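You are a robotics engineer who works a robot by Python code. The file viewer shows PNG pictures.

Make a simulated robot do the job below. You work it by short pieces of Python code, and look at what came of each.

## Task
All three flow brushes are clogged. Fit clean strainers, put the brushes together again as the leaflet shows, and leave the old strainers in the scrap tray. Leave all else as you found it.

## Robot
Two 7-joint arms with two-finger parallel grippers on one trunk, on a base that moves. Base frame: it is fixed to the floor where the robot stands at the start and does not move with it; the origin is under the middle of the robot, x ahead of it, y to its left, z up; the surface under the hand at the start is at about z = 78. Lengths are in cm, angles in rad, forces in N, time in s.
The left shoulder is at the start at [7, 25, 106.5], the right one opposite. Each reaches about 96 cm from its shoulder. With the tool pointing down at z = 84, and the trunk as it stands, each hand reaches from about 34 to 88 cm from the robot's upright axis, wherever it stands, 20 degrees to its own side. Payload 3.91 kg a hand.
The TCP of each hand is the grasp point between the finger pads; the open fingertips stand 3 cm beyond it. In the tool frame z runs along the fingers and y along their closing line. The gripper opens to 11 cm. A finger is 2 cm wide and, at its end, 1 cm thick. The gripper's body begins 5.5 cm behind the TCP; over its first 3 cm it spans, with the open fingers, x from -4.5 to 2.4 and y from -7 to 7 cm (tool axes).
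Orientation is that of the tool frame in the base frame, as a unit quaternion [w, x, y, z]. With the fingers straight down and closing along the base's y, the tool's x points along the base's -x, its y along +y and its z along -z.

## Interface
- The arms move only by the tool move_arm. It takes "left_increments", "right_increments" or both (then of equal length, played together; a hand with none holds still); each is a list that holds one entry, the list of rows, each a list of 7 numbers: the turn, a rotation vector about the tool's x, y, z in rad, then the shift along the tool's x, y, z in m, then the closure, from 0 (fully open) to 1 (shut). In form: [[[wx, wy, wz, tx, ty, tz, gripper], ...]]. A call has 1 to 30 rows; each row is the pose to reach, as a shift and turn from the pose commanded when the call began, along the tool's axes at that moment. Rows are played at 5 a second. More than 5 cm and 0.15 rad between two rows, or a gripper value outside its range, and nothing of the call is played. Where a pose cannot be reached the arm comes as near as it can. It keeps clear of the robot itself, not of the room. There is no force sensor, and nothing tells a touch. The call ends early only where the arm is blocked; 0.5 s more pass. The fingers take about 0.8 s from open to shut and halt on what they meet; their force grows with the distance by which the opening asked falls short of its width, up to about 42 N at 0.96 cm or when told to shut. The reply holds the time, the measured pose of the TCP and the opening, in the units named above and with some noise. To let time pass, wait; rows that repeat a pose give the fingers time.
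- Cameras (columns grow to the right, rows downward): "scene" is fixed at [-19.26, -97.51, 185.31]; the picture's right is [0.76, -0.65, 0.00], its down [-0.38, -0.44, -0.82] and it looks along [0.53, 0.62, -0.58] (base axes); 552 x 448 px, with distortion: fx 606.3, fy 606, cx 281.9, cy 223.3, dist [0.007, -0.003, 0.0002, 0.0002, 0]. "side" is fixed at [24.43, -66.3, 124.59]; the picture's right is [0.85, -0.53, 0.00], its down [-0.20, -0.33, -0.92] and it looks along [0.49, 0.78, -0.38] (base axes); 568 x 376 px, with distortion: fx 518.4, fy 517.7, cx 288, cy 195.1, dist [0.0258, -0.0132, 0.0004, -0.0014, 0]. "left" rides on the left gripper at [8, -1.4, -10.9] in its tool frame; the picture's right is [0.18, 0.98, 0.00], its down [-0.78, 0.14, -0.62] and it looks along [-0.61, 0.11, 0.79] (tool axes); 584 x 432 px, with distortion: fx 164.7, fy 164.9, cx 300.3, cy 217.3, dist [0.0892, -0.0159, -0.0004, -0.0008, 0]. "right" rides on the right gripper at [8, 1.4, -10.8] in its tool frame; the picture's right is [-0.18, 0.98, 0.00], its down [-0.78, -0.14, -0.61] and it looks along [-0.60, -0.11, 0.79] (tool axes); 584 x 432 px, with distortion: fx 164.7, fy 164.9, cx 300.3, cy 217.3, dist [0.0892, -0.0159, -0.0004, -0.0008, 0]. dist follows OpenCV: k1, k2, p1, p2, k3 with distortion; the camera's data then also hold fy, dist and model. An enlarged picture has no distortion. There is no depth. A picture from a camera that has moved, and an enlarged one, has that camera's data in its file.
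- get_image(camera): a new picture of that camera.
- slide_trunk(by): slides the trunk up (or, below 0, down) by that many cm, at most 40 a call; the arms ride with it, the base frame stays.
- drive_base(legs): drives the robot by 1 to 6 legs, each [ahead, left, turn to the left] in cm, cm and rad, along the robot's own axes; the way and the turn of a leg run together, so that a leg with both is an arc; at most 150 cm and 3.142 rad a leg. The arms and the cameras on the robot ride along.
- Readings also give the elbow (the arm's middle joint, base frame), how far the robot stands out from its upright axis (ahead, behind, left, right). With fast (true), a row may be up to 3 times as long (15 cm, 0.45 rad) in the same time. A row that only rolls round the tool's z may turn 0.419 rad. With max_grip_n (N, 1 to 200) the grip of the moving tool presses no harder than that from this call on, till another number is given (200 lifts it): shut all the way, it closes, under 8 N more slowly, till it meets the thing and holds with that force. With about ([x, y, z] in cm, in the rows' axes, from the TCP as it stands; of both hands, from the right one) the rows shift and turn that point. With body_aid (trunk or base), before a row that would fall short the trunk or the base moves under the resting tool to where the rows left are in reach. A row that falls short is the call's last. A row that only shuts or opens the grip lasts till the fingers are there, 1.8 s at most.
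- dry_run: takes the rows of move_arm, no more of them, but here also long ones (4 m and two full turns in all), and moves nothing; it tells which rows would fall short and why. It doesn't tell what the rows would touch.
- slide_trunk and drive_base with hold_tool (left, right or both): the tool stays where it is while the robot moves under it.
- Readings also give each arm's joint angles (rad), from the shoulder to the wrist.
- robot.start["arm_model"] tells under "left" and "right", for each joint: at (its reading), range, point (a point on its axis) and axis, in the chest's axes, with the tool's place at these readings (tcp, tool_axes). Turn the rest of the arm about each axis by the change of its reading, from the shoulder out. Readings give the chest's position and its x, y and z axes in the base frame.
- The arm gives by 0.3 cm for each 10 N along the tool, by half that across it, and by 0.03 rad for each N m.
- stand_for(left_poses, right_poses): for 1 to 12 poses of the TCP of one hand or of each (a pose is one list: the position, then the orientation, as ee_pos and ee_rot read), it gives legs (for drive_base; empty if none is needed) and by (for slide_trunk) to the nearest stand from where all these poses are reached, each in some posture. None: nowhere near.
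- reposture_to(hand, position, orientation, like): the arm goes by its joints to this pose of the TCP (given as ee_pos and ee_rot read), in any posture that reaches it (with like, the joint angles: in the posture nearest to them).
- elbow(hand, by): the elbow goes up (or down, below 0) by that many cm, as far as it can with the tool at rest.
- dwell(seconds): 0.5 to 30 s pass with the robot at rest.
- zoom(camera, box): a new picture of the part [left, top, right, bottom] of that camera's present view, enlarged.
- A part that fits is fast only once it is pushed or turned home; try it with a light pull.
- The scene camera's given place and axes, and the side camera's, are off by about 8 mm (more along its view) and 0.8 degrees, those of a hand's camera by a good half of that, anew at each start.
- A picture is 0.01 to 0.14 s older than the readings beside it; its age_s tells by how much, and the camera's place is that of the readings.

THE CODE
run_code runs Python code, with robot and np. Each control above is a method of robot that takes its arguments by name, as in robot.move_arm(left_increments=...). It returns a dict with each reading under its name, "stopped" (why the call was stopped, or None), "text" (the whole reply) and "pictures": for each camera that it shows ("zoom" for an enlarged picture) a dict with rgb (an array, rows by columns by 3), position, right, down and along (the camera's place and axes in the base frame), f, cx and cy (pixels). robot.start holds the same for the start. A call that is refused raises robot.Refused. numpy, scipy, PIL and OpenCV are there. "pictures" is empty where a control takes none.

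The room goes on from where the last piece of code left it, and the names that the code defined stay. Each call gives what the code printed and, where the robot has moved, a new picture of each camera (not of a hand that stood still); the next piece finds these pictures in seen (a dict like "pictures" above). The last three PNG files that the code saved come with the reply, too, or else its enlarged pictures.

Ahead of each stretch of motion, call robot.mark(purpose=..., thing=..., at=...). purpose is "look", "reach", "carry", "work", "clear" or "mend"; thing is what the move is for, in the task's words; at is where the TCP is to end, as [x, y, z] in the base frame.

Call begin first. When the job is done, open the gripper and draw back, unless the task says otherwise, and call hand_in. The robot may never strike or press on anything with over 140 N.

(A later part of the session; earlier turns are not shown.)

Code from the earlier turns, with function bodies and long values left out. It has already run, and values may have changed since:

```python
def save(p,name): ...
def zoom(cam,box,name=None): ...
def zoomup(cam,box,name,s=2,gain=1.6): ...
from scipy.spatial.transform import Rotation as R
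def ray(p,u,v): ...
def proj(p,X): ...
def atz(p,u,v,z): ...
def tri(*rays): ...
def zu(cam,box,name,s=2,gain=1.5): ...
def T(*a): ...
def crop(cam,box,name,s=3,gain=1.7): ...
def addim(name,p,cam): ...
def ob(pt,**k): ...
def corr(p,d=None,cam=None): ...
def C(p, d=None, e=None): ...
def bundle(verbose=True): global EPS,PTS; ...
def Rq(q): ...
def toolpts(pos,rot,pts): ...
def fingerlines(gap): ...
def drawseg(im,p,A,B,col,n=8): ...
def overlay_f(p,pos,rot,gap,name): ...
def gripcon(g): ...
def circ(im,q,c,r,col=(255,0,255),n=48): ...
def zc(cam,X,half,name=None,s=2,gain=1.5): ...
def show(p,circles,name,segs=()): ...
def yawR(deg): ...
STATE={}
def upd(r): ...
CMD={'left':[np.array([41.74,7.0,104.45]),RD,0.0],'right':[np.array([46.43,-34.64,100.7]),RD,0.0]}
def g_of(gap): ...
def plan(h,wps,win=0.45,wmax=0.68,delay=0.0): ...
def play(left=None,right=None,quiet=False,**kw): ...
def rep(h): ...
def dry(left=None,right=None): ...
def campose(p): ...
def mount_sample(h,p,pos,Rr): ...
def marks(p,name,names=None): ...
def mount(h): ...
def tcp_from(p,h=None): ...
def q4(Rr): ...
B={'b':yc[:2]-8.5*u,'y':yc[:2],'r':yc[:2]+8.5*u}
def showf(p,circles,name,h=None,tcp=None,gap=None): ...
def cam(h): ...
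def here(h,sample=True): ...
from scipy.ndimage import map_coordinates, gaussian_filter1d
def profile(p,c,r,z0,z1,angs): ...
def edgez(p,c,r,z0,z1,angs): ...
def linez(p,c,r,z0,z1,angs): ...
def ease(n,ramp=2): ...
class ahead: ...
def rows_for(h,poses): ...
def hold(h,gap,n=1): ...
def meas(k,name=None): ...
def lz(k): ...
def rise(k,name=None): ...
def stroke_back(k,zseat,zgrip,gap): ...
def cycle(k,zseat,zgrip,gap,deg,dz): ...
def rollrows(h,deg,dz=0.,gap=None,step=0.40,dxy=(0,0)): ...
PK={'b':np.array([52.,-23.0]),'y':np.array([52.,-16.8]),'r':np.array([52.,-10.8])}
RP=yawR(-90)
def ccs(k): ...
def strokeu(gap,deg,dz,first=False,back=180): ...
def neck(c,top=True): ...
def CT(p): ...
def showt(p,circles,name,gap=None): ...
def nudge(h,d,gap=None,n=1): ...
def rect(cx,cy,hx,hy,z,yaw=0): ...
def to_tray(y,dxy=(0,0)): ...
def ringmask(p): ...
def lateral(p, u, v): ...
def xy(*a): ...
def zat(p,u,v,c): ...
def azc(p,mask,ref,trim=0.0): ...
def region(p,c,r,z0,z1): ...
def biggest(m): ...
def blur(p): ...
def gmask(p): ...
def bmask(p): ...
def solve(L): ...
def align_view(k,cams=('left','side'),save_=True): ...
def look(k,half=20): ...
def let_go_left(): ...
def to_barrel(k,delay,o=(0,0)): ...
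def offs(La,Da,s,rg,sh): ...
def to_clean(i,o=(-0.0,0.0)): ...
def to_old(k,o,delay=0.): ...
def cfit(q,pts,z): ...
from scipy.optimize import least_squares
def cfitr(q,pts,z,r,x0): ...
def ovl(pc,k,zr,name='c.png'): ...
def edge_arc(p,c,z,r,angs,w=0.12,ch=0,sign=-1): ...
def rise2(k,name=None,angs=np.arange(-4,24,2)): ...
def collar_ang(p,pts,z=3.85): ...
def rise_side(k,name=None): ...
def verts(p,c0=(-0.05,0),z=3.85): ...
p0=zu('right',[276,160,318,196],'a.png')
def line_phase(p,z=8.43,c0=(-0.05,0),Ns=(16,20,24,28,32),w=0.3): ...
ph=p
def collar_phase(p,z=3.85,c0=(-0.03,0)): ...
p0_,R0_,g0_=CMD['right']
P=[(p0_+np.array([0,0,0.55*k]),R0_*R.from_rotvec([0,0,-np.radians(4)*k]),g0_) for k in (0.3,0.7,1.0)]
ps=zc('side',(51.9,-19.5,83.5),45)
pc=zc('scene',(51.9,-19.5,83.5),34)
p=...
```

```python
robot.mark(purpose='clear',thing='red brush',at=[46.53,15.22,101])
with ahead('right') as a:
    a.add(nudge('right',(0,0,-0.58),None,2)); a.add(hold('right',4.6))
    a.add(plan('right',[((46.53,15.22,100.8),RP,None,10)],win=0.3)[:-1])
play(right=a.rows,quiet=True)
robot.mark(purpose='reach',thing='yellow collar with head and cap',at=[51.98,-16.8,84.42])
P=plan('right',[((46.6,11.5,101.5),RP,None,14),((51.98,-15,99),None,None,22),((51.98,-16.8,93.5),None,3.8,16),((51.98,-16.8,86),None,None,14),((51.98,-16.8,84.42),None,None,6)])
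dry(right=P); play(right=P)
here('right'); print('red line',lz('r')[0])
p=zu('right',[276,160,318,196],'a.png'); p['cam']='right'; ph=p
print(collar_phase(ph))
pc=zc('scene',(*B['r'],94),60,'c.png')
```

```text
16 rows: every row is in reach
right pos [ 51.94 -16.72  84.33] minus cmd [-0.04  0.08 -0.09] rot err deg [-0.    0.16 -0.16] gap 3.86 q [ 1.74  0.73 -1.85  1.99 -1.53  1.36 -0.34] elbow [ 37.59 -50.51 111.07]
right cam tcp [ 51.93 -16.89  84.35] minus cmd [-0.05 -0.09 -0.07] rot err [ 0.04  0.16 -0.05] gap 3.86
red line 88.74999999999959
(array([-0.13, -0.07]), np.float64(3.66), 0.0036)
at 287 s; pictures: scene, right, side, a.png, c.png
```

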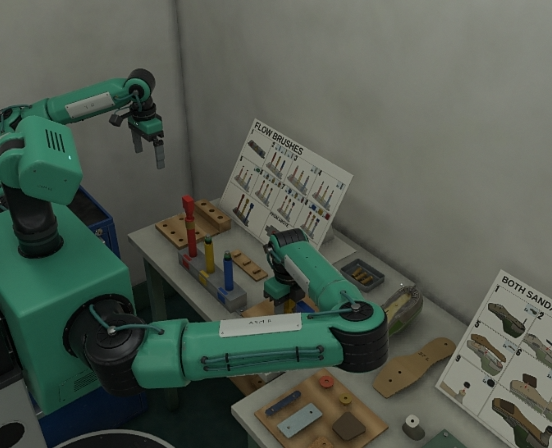

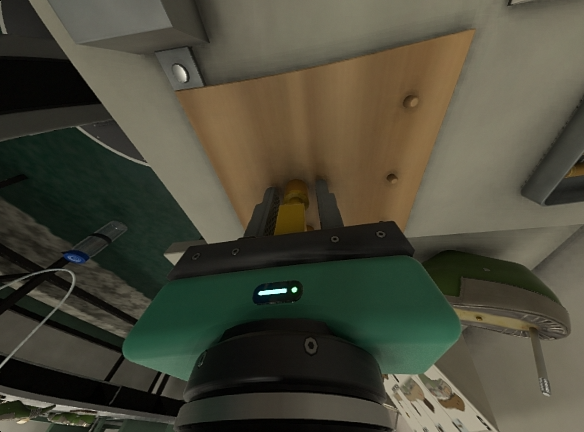

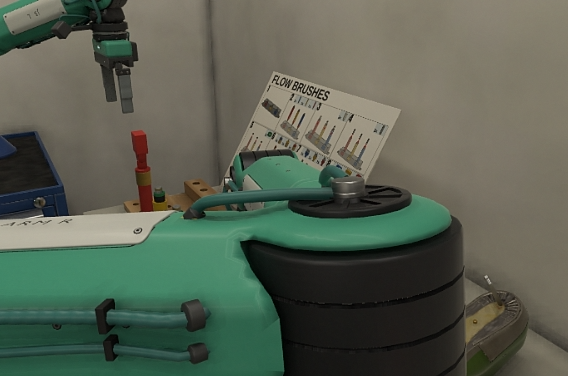

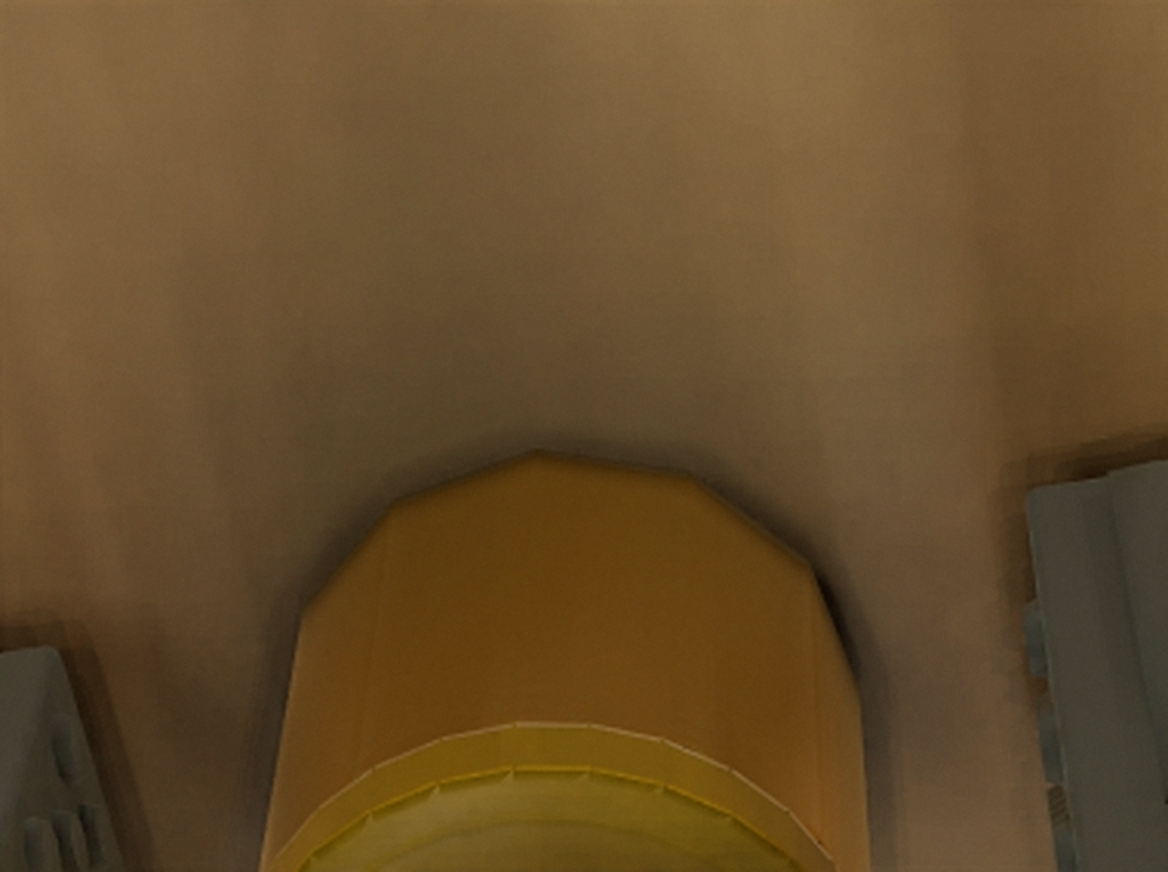

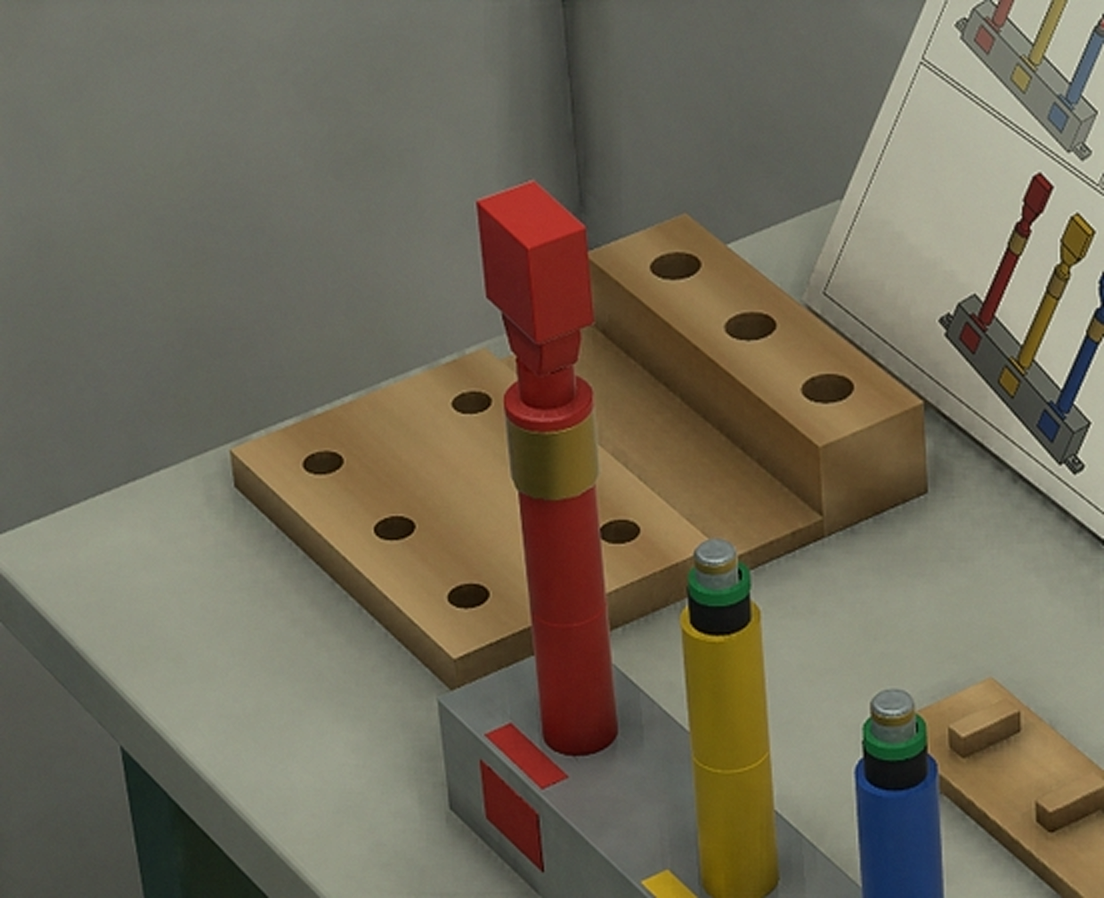

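```python
with ahead('right') as a:
    a.add(nudge('right',(-0.05,-0.04,0.03),2.9,1)); a.add(hold('right',0))
play(right=a.rows)
assert 2.25<STATE['right']['gap']<2.5
tg=np.array([46.21+0.03,6.80-0.07,99.75])
robot.mark(purpose='carry',thing='yellow collar with head and cap',at=tg.tolist())
p0_=CMD['right'][0]
P=plan('right',[((p0_[0],p0_[1],87),None,None,10),((51.9,-15.5,96),None,None,18),((50,-7,101.4),None,None,20),((tg[0],tg[1],101.4),None,None,20),(tg,None,None,5)])
play(right=P)
here('right')
p=zu('right',[276,160,318,196],'a.png'); p['cam']='right'; ph=p
pc=zc('scene',(*B['y'],95.3),16,'b.png'); ovl(pc,'y',95.95)
print(collar_phase(ph))
```

```text
right pos [ 51.94 -16.7   84.37] minus cmd [ 0.01  0.14 -0.08] rot err deg [-0.08  0.24 -0.16] gap 2.41 q [ 1.74  0.73 -1.85  1.99 -1.53  1.36 -0.34] elbow [ 38.03 -50.45 111.24]
right pos [45.94  6.91 99.76] minus cmd [-0.3   0.18  0.01] rot err deg [-0.08  0.24 -0.16] gap 2.41 q [ 1.96  0.18 -1.65  1.78 -1.2   1.49  0.  ] elbow [ 43.94 -30.1  121.35]
right cam tcp [46.02  6.87 99.79] minus cmd [-0.22  0.14  0.04] rot err [-0.15  0.19 -0.11] gap 2.41
(array([-0.15, -0.01]), np.float64(3.99), 0.003)
at 291 s; pictures: scene, right, side, a.png, b.png, c.png
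```

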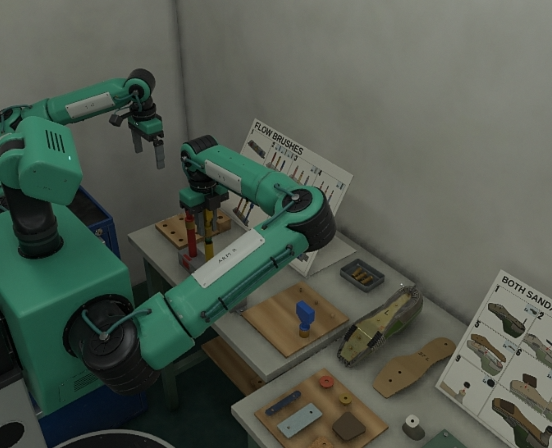

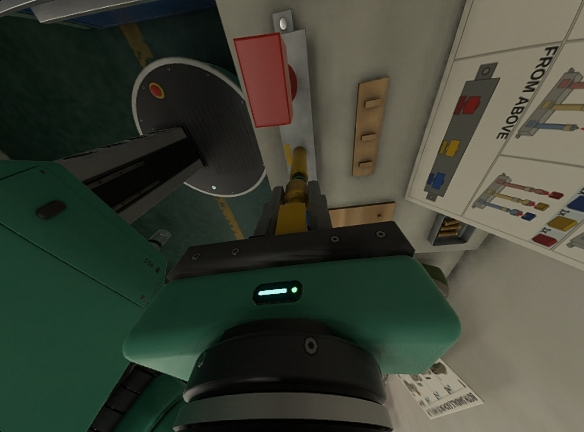

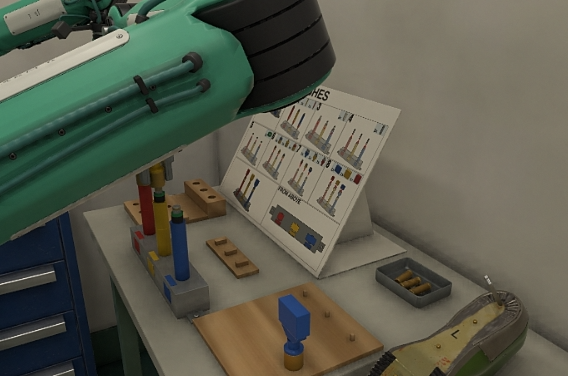

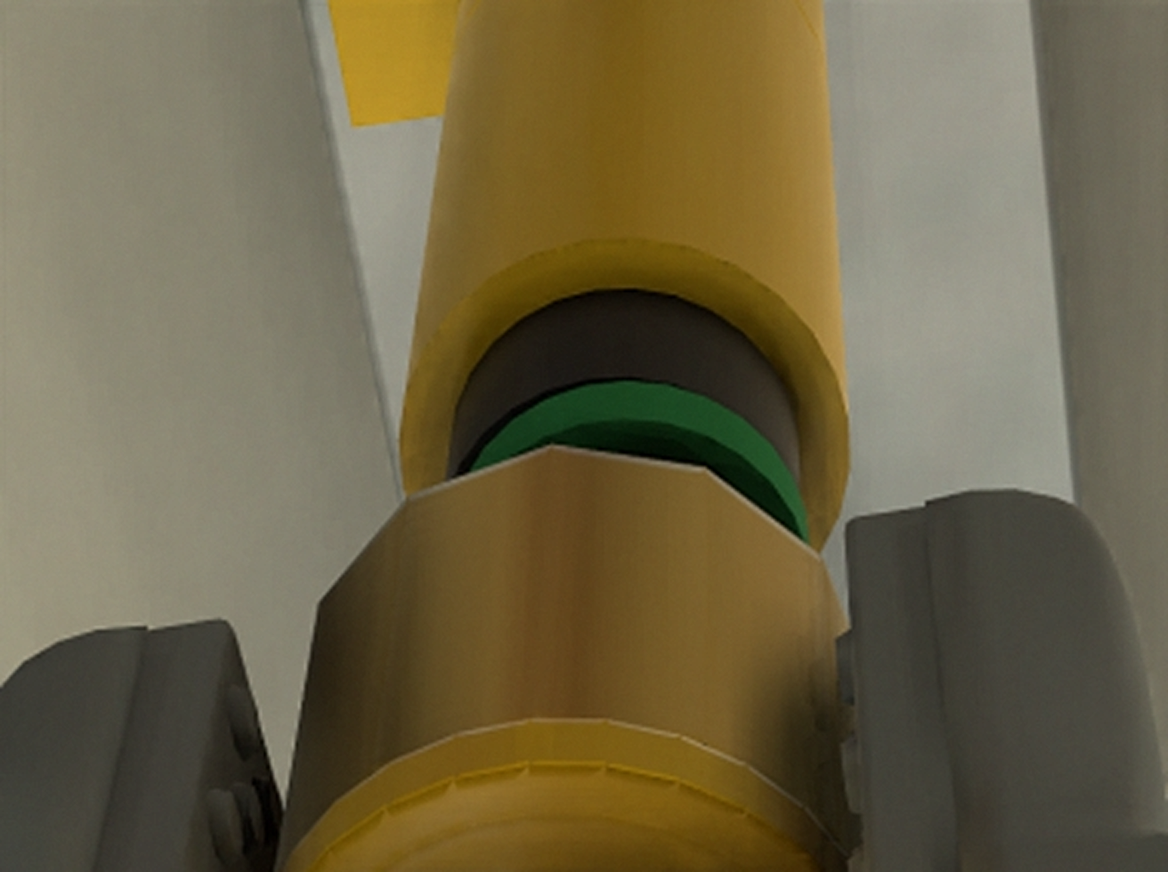

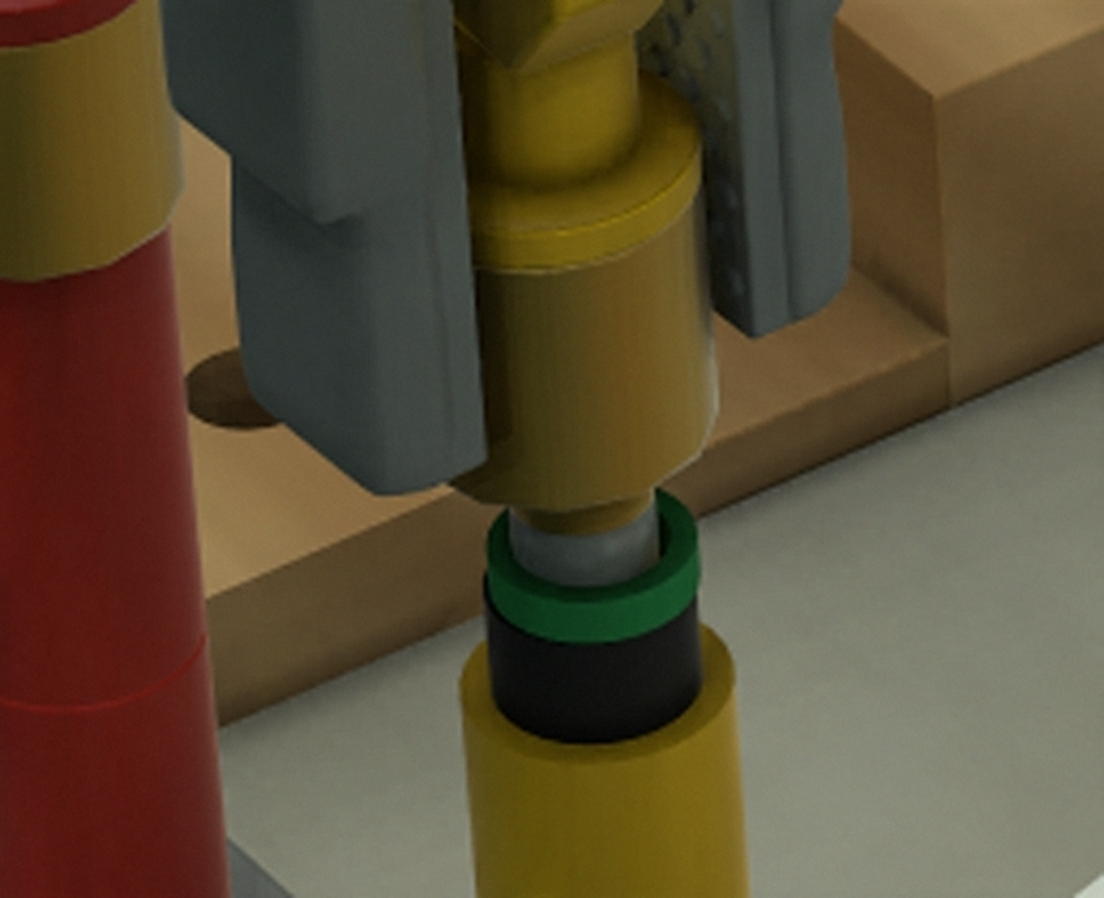

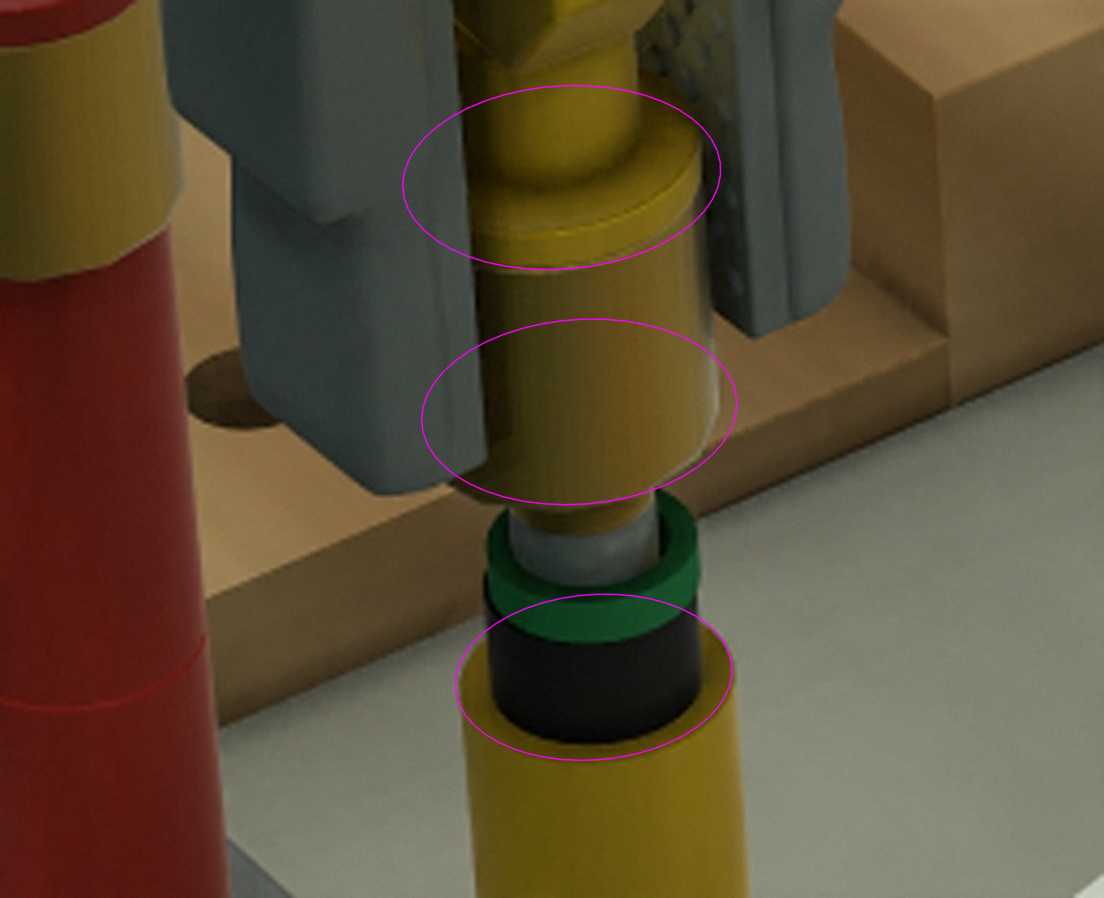

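```python
q=CT(ph)
rim=[(318,605),(407,497),(552,445),(706,467),(821,557)]
sh=[(399,440),(412,370),(460,305),(530,258),(620,238),(700,255),(780,300),(835,375),(850,440),(843,500),(822,550),(403,490)]
nk=[(455,405),(490,347),(550,304),(622,289),(700,307),(765,358),(795,415)]
rg=[(470,471),(500,430),(560,392),(628,380),(700,398),(760,442),(795,495)]
for z in (3.7,3.77,3.85): print('rim',z,cfit(q,rim,z)[:3])
for z in (6.35,6.42,6.5): print('shoulder',z,cfit(q,sh,z)[:3],'neck',cfit(q,nk,z)[:2],'ring',cfit(q,rg,z-0.97)[:2])
ps=zc('side',(*B['y'],95.3),22,'b.png'); ovl(ps,'y',95.95)
```

```text
rim 3.7 (array([-0.07,  0.02]), np.float64(1.2336969935187438), np.float64(0.0047012328438027495))
rim 3.77 (array([-0.11,  0.01]), np.float64(1.2392231554107644), np.float64(0.0047222913159603586))
rim 3.85 (array([-0.15, -0.  ]), np.float64(1.245538769001644), np.float64(0.004746358141281215))
shoulder 6.35 (array([-0.16,  0.14]), np.float64(1.092755348560985), np.float64(0.011236805174747122)) neck (array([-0.16,  0.13]), np.float64(0.8528859002756406)) ring (array([-0.15,  0.16]), np.float64(0.8125528649023556))
shoulder 6.42 (array([-0.19,  0.13]), np.float64(1.096940486738324), np.float64(0.011279840957999054)) neck (array([-0.19,  0.13]), np.float64(0.8561523636673413)) ring (array([-0.19,  0.15]), np.float64(0.8158392711930773))
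shoulder 6.5 (array([-0.22,  0.12]), np.float64(1.1017235017981386), np.float64(0.011329024710286406)) neck (array([-0.23,  0.12]), np.float64(0.8598854646864235)) ring (array([-0.22,  0.15]), np.float64(0.8195951640967593))
at 291 s; pictures: b.png, c.png
```

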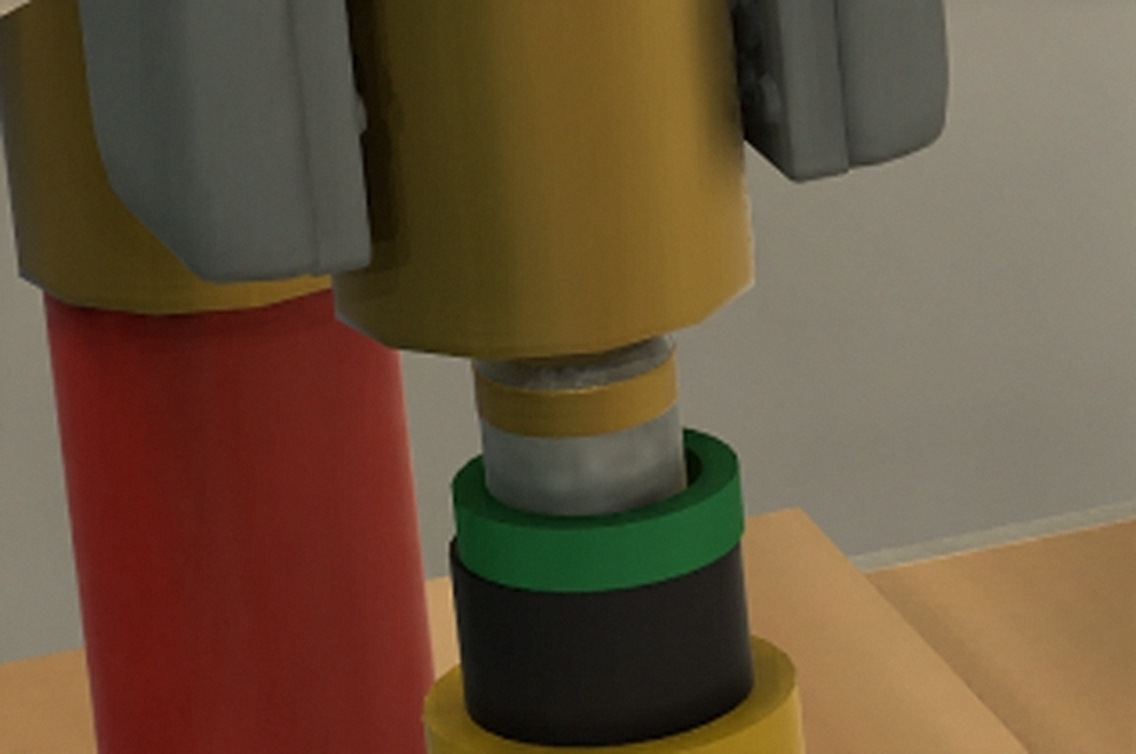

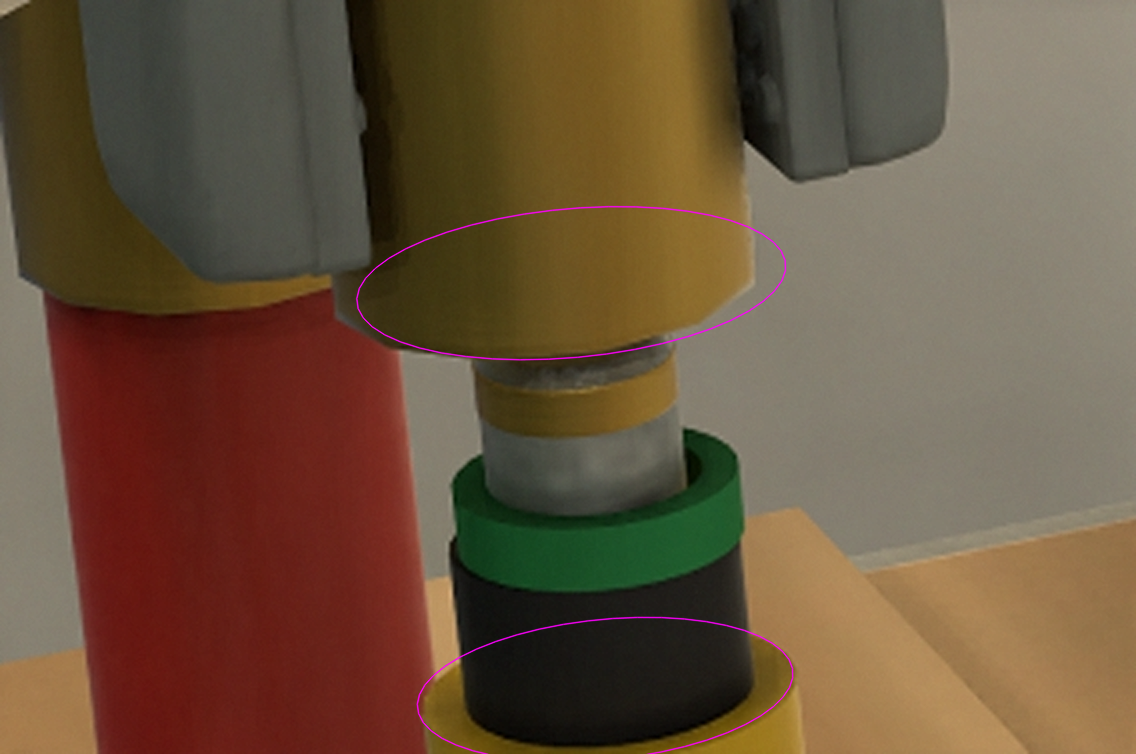

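```python
def offs(k,zt,c0):
    """collar's offset from the neck, by side camera (lateral) and the hand camera"""
    p=zu('right',[276,160,318,196],'a.png'); p['cam']='right'
    return p
robot.mark(purpose='carry',thing='yellow collar onto the yellow barrel',at=[46.33,6.68,98.7])
play(right=nudge('right',(0.09,-0.04,-1.0),None,3))
here('right')
ph=offs('y',0,0)
ps=zc('side',(*B['y'],94.8),22); ovl(ps,'y',94.97,'b.png')
pc=zc('scene',(*B['y'],95.3),16); ovl(pc,'y',94.97)
q=CT(ph)
for z in (5.35,5.42,5.5):
    pts=edge_arc(ph,(-0.11,0.02),z,0.855,np.arange(-50,51,10),w=0.16)
    print(z,cfitr(q,pts,z,0.856,[0,0]))
```

```text
right pos [46.24  6.75 98.73] minus cmd [-0.09  0.06 -0.02] rot err deg [-0.08  0.24 -0.  ] gap 2.41 q [ 1.95  0.18 -1.66  1.79 -1.21  1.47  0.  ] elbow [ 43.97 -30.37 121.22]
right cam tcp [46.23  6.66 98.82] minus cmd [-0.1  -0.03  0.07] rot err [-0.19  0.26 -0.13] gap 2.41
5.35 (array([-0.05,  0.04]), np.float64(0.1713618528178802))
5.42 (array([-0.02, -0.1 ]), np.float64(0.002773471584937015))
5.5 (array([-0.05, -0.11]), np.float64(0.002805493329209874))
at 292 s; pictures: scene, right, side, a.png, b.png, c.png
```

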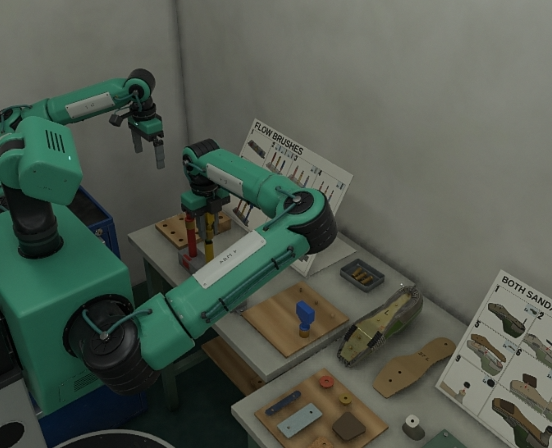

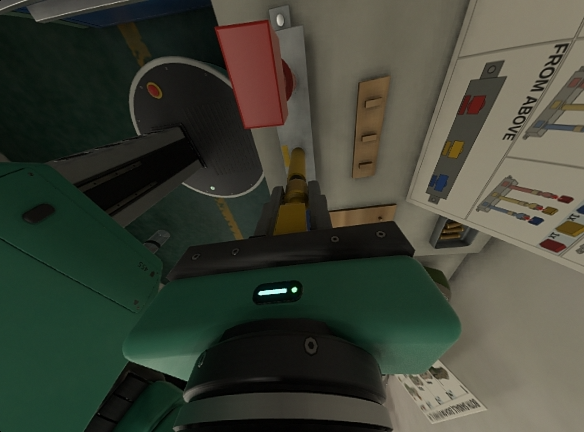

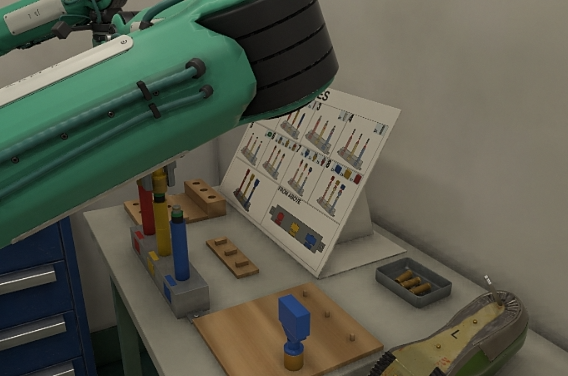

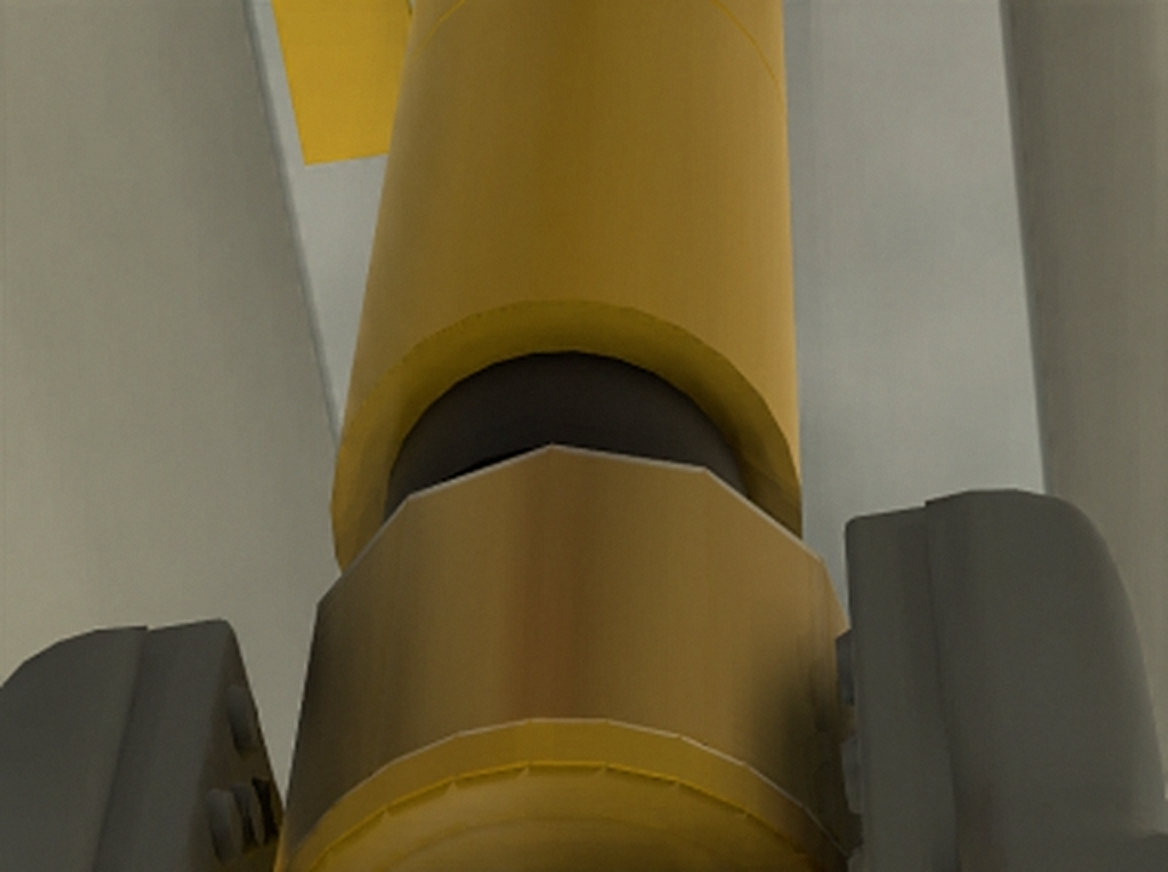

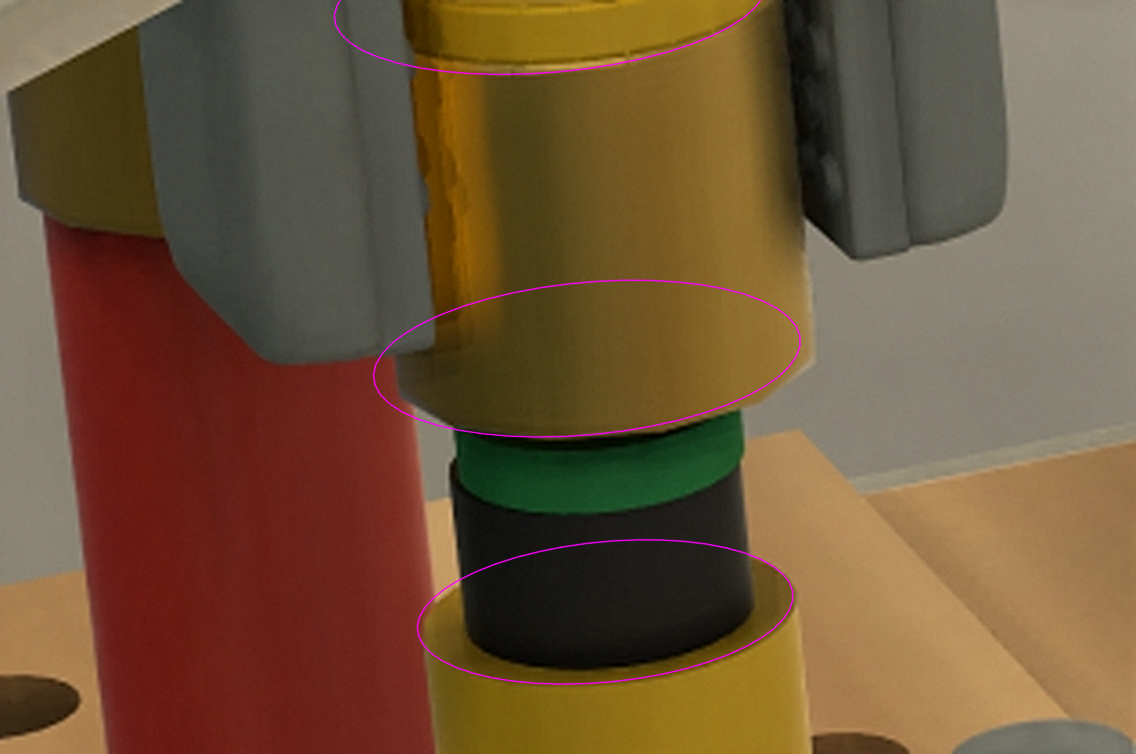

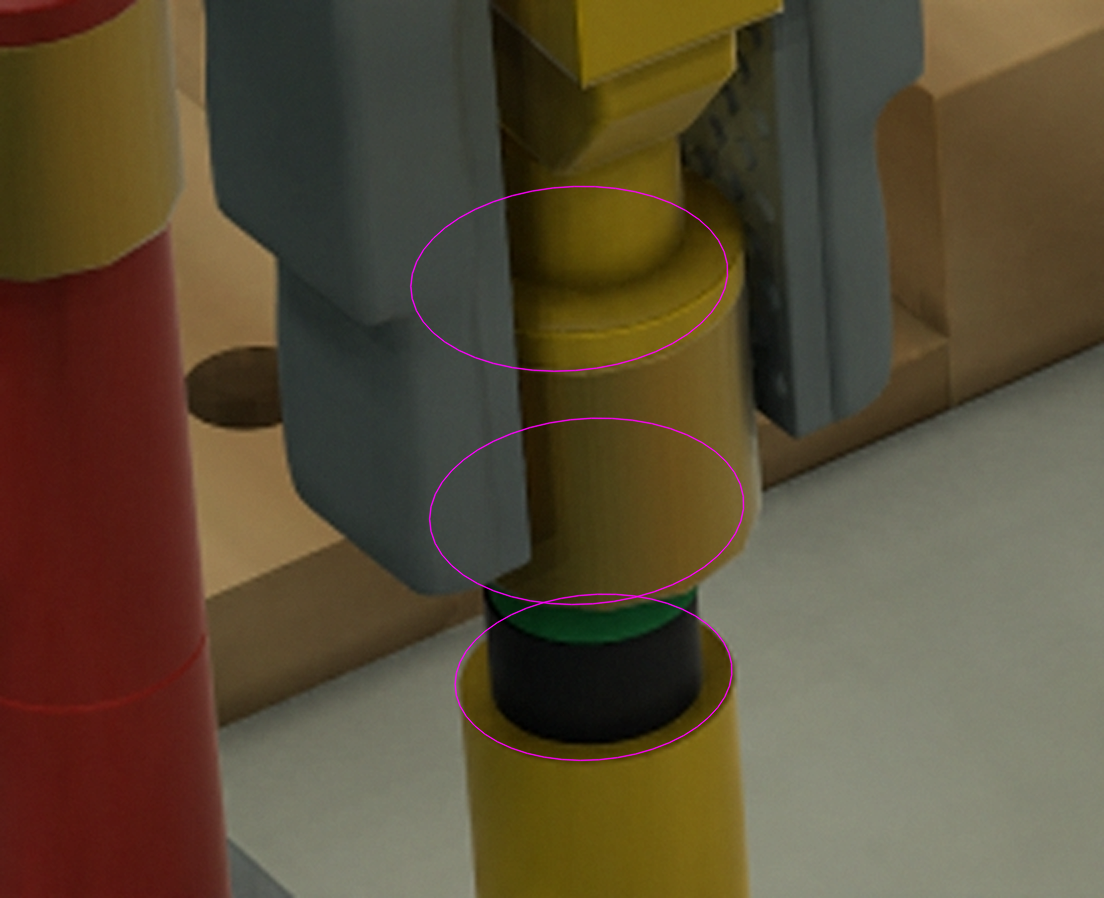

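```python
def chk(k,zr,zrim_t,crim):
    global ph,ps,pc
    ph=offs(k,0,0)
    ps=zc('side',(*B[k],94.8),22); ovl(ps,k,zr,'b.png')
    pc=zc('scene',(*B[k],95.3),16); ovl(pc,k,zr)
    q=CT(ph); z=zrim_t+zr-93.33
    for c0 in((crim[0],crim[1]),):
        pts=edge_arc(ph,c0,z,0.855,np.arange(-40,41,10),w=0.13)
        c,e=cfitr(q,pts,z,0.856,[0,0]); print('neck in tool',c,'fit',round(e,3),'-> move base x,y',np.round([c[1]-crim[1],c[0]-crim[0]],3))
play(right=nudge('right',(-0.08,0.06,-0.12),None,1))
here('right'); chk('y',94.85,3.77,(-0.11,0.01))
```

```text
right pos [46.15  6.79 98.73] minus cmd [-0.1   0.04  0.1 ] rot err deg [-0.08  0.24 -0.16] gap 2.41 q [ 1.95  0.18 -1.66  1.79 -1.21  1.47  0.  ] elbow [ 43.93 -30.45 121.03]
right cam tcp [46.22  6.8  98.67] minus cmd [-0.03  0.05  0.04] rot err [-0.17  0.18 -0.09] gap 2.41
neck in tool [-0.02 -0.  ] fit 0.003 -> move base x,y [-0.01  0.09]
at 292 s; pictures: scene, side, a.png, b.png, c.png
```

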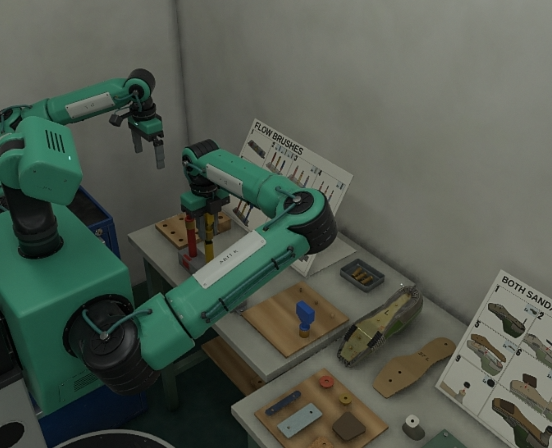

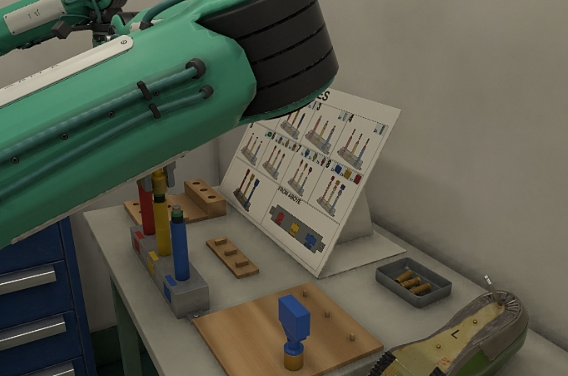

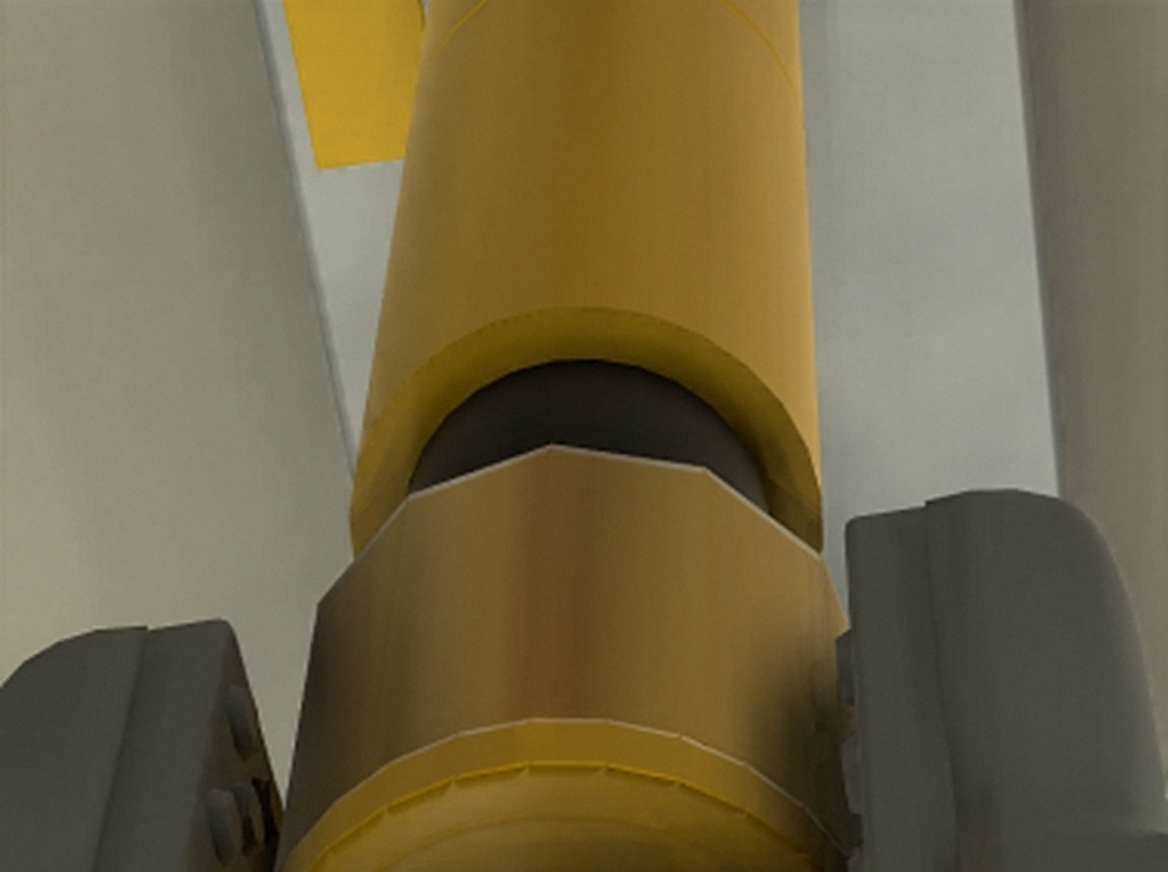

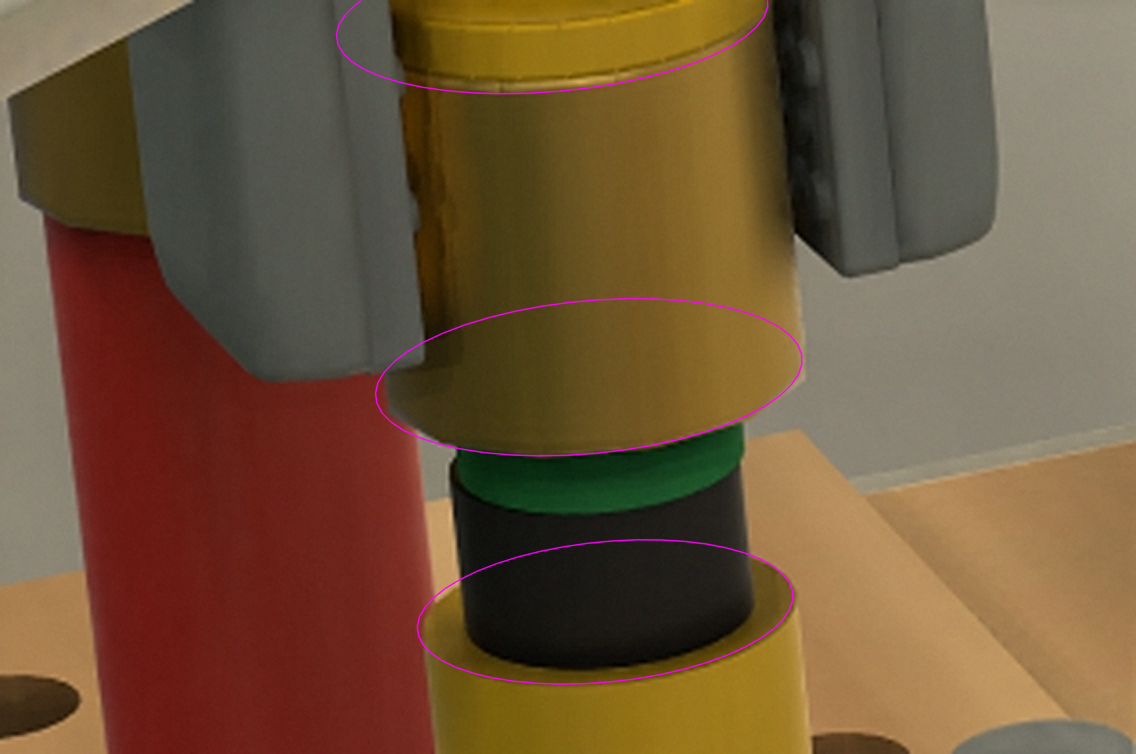

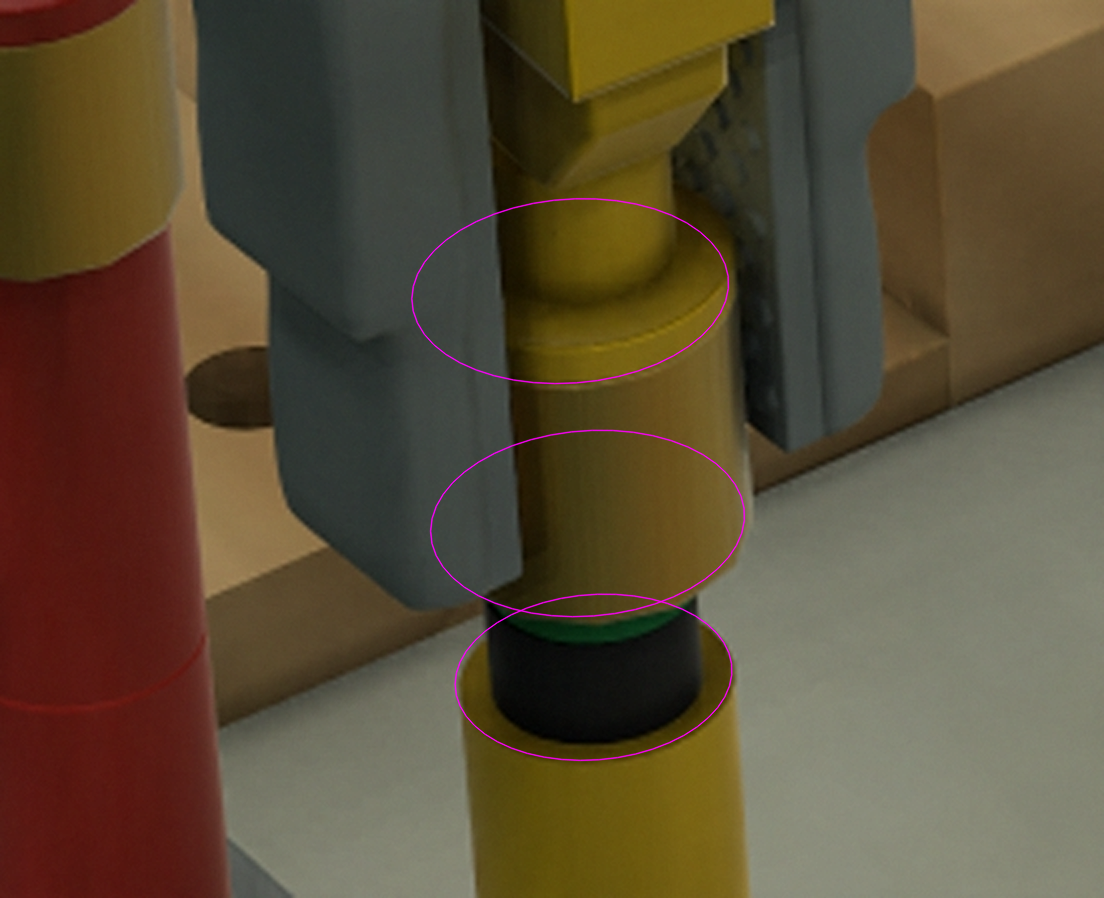

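```python
with ahead('right') as a:
    a.add(nudge('right',(0.0,0.07,-0.06),None,1)); a.add(nudge('right',(0,0,-0.36),None,2))
play(right=a.rows)
here('right'); chk('y',94.44,3.77,(-0.11,0.01))
```

```text
right pos [46.11  6.97 98.28] minus cmd [-0.14  0.15  0.07] rot err deg [-0.08  0.24 -0.  ] gap 2.41 q [ 1.94  0.18 -1.67  1.79 -1.22  1.47  0.01] elbow [ 44.24 -30.04 120.8 ]
right cam tcp [46.12  6.73 98.27] minus cmd [-0.13 -0.09  0.06] rot err [-0.11  0.26 -0.1 ] gap 2.41
neck in tool [-0.11  0.04] fit 0.029 -> move base x,y [ 0.03 -0.  ]
at 293 s; pictures: scene, right, side, a.png, b.png, c.png
```

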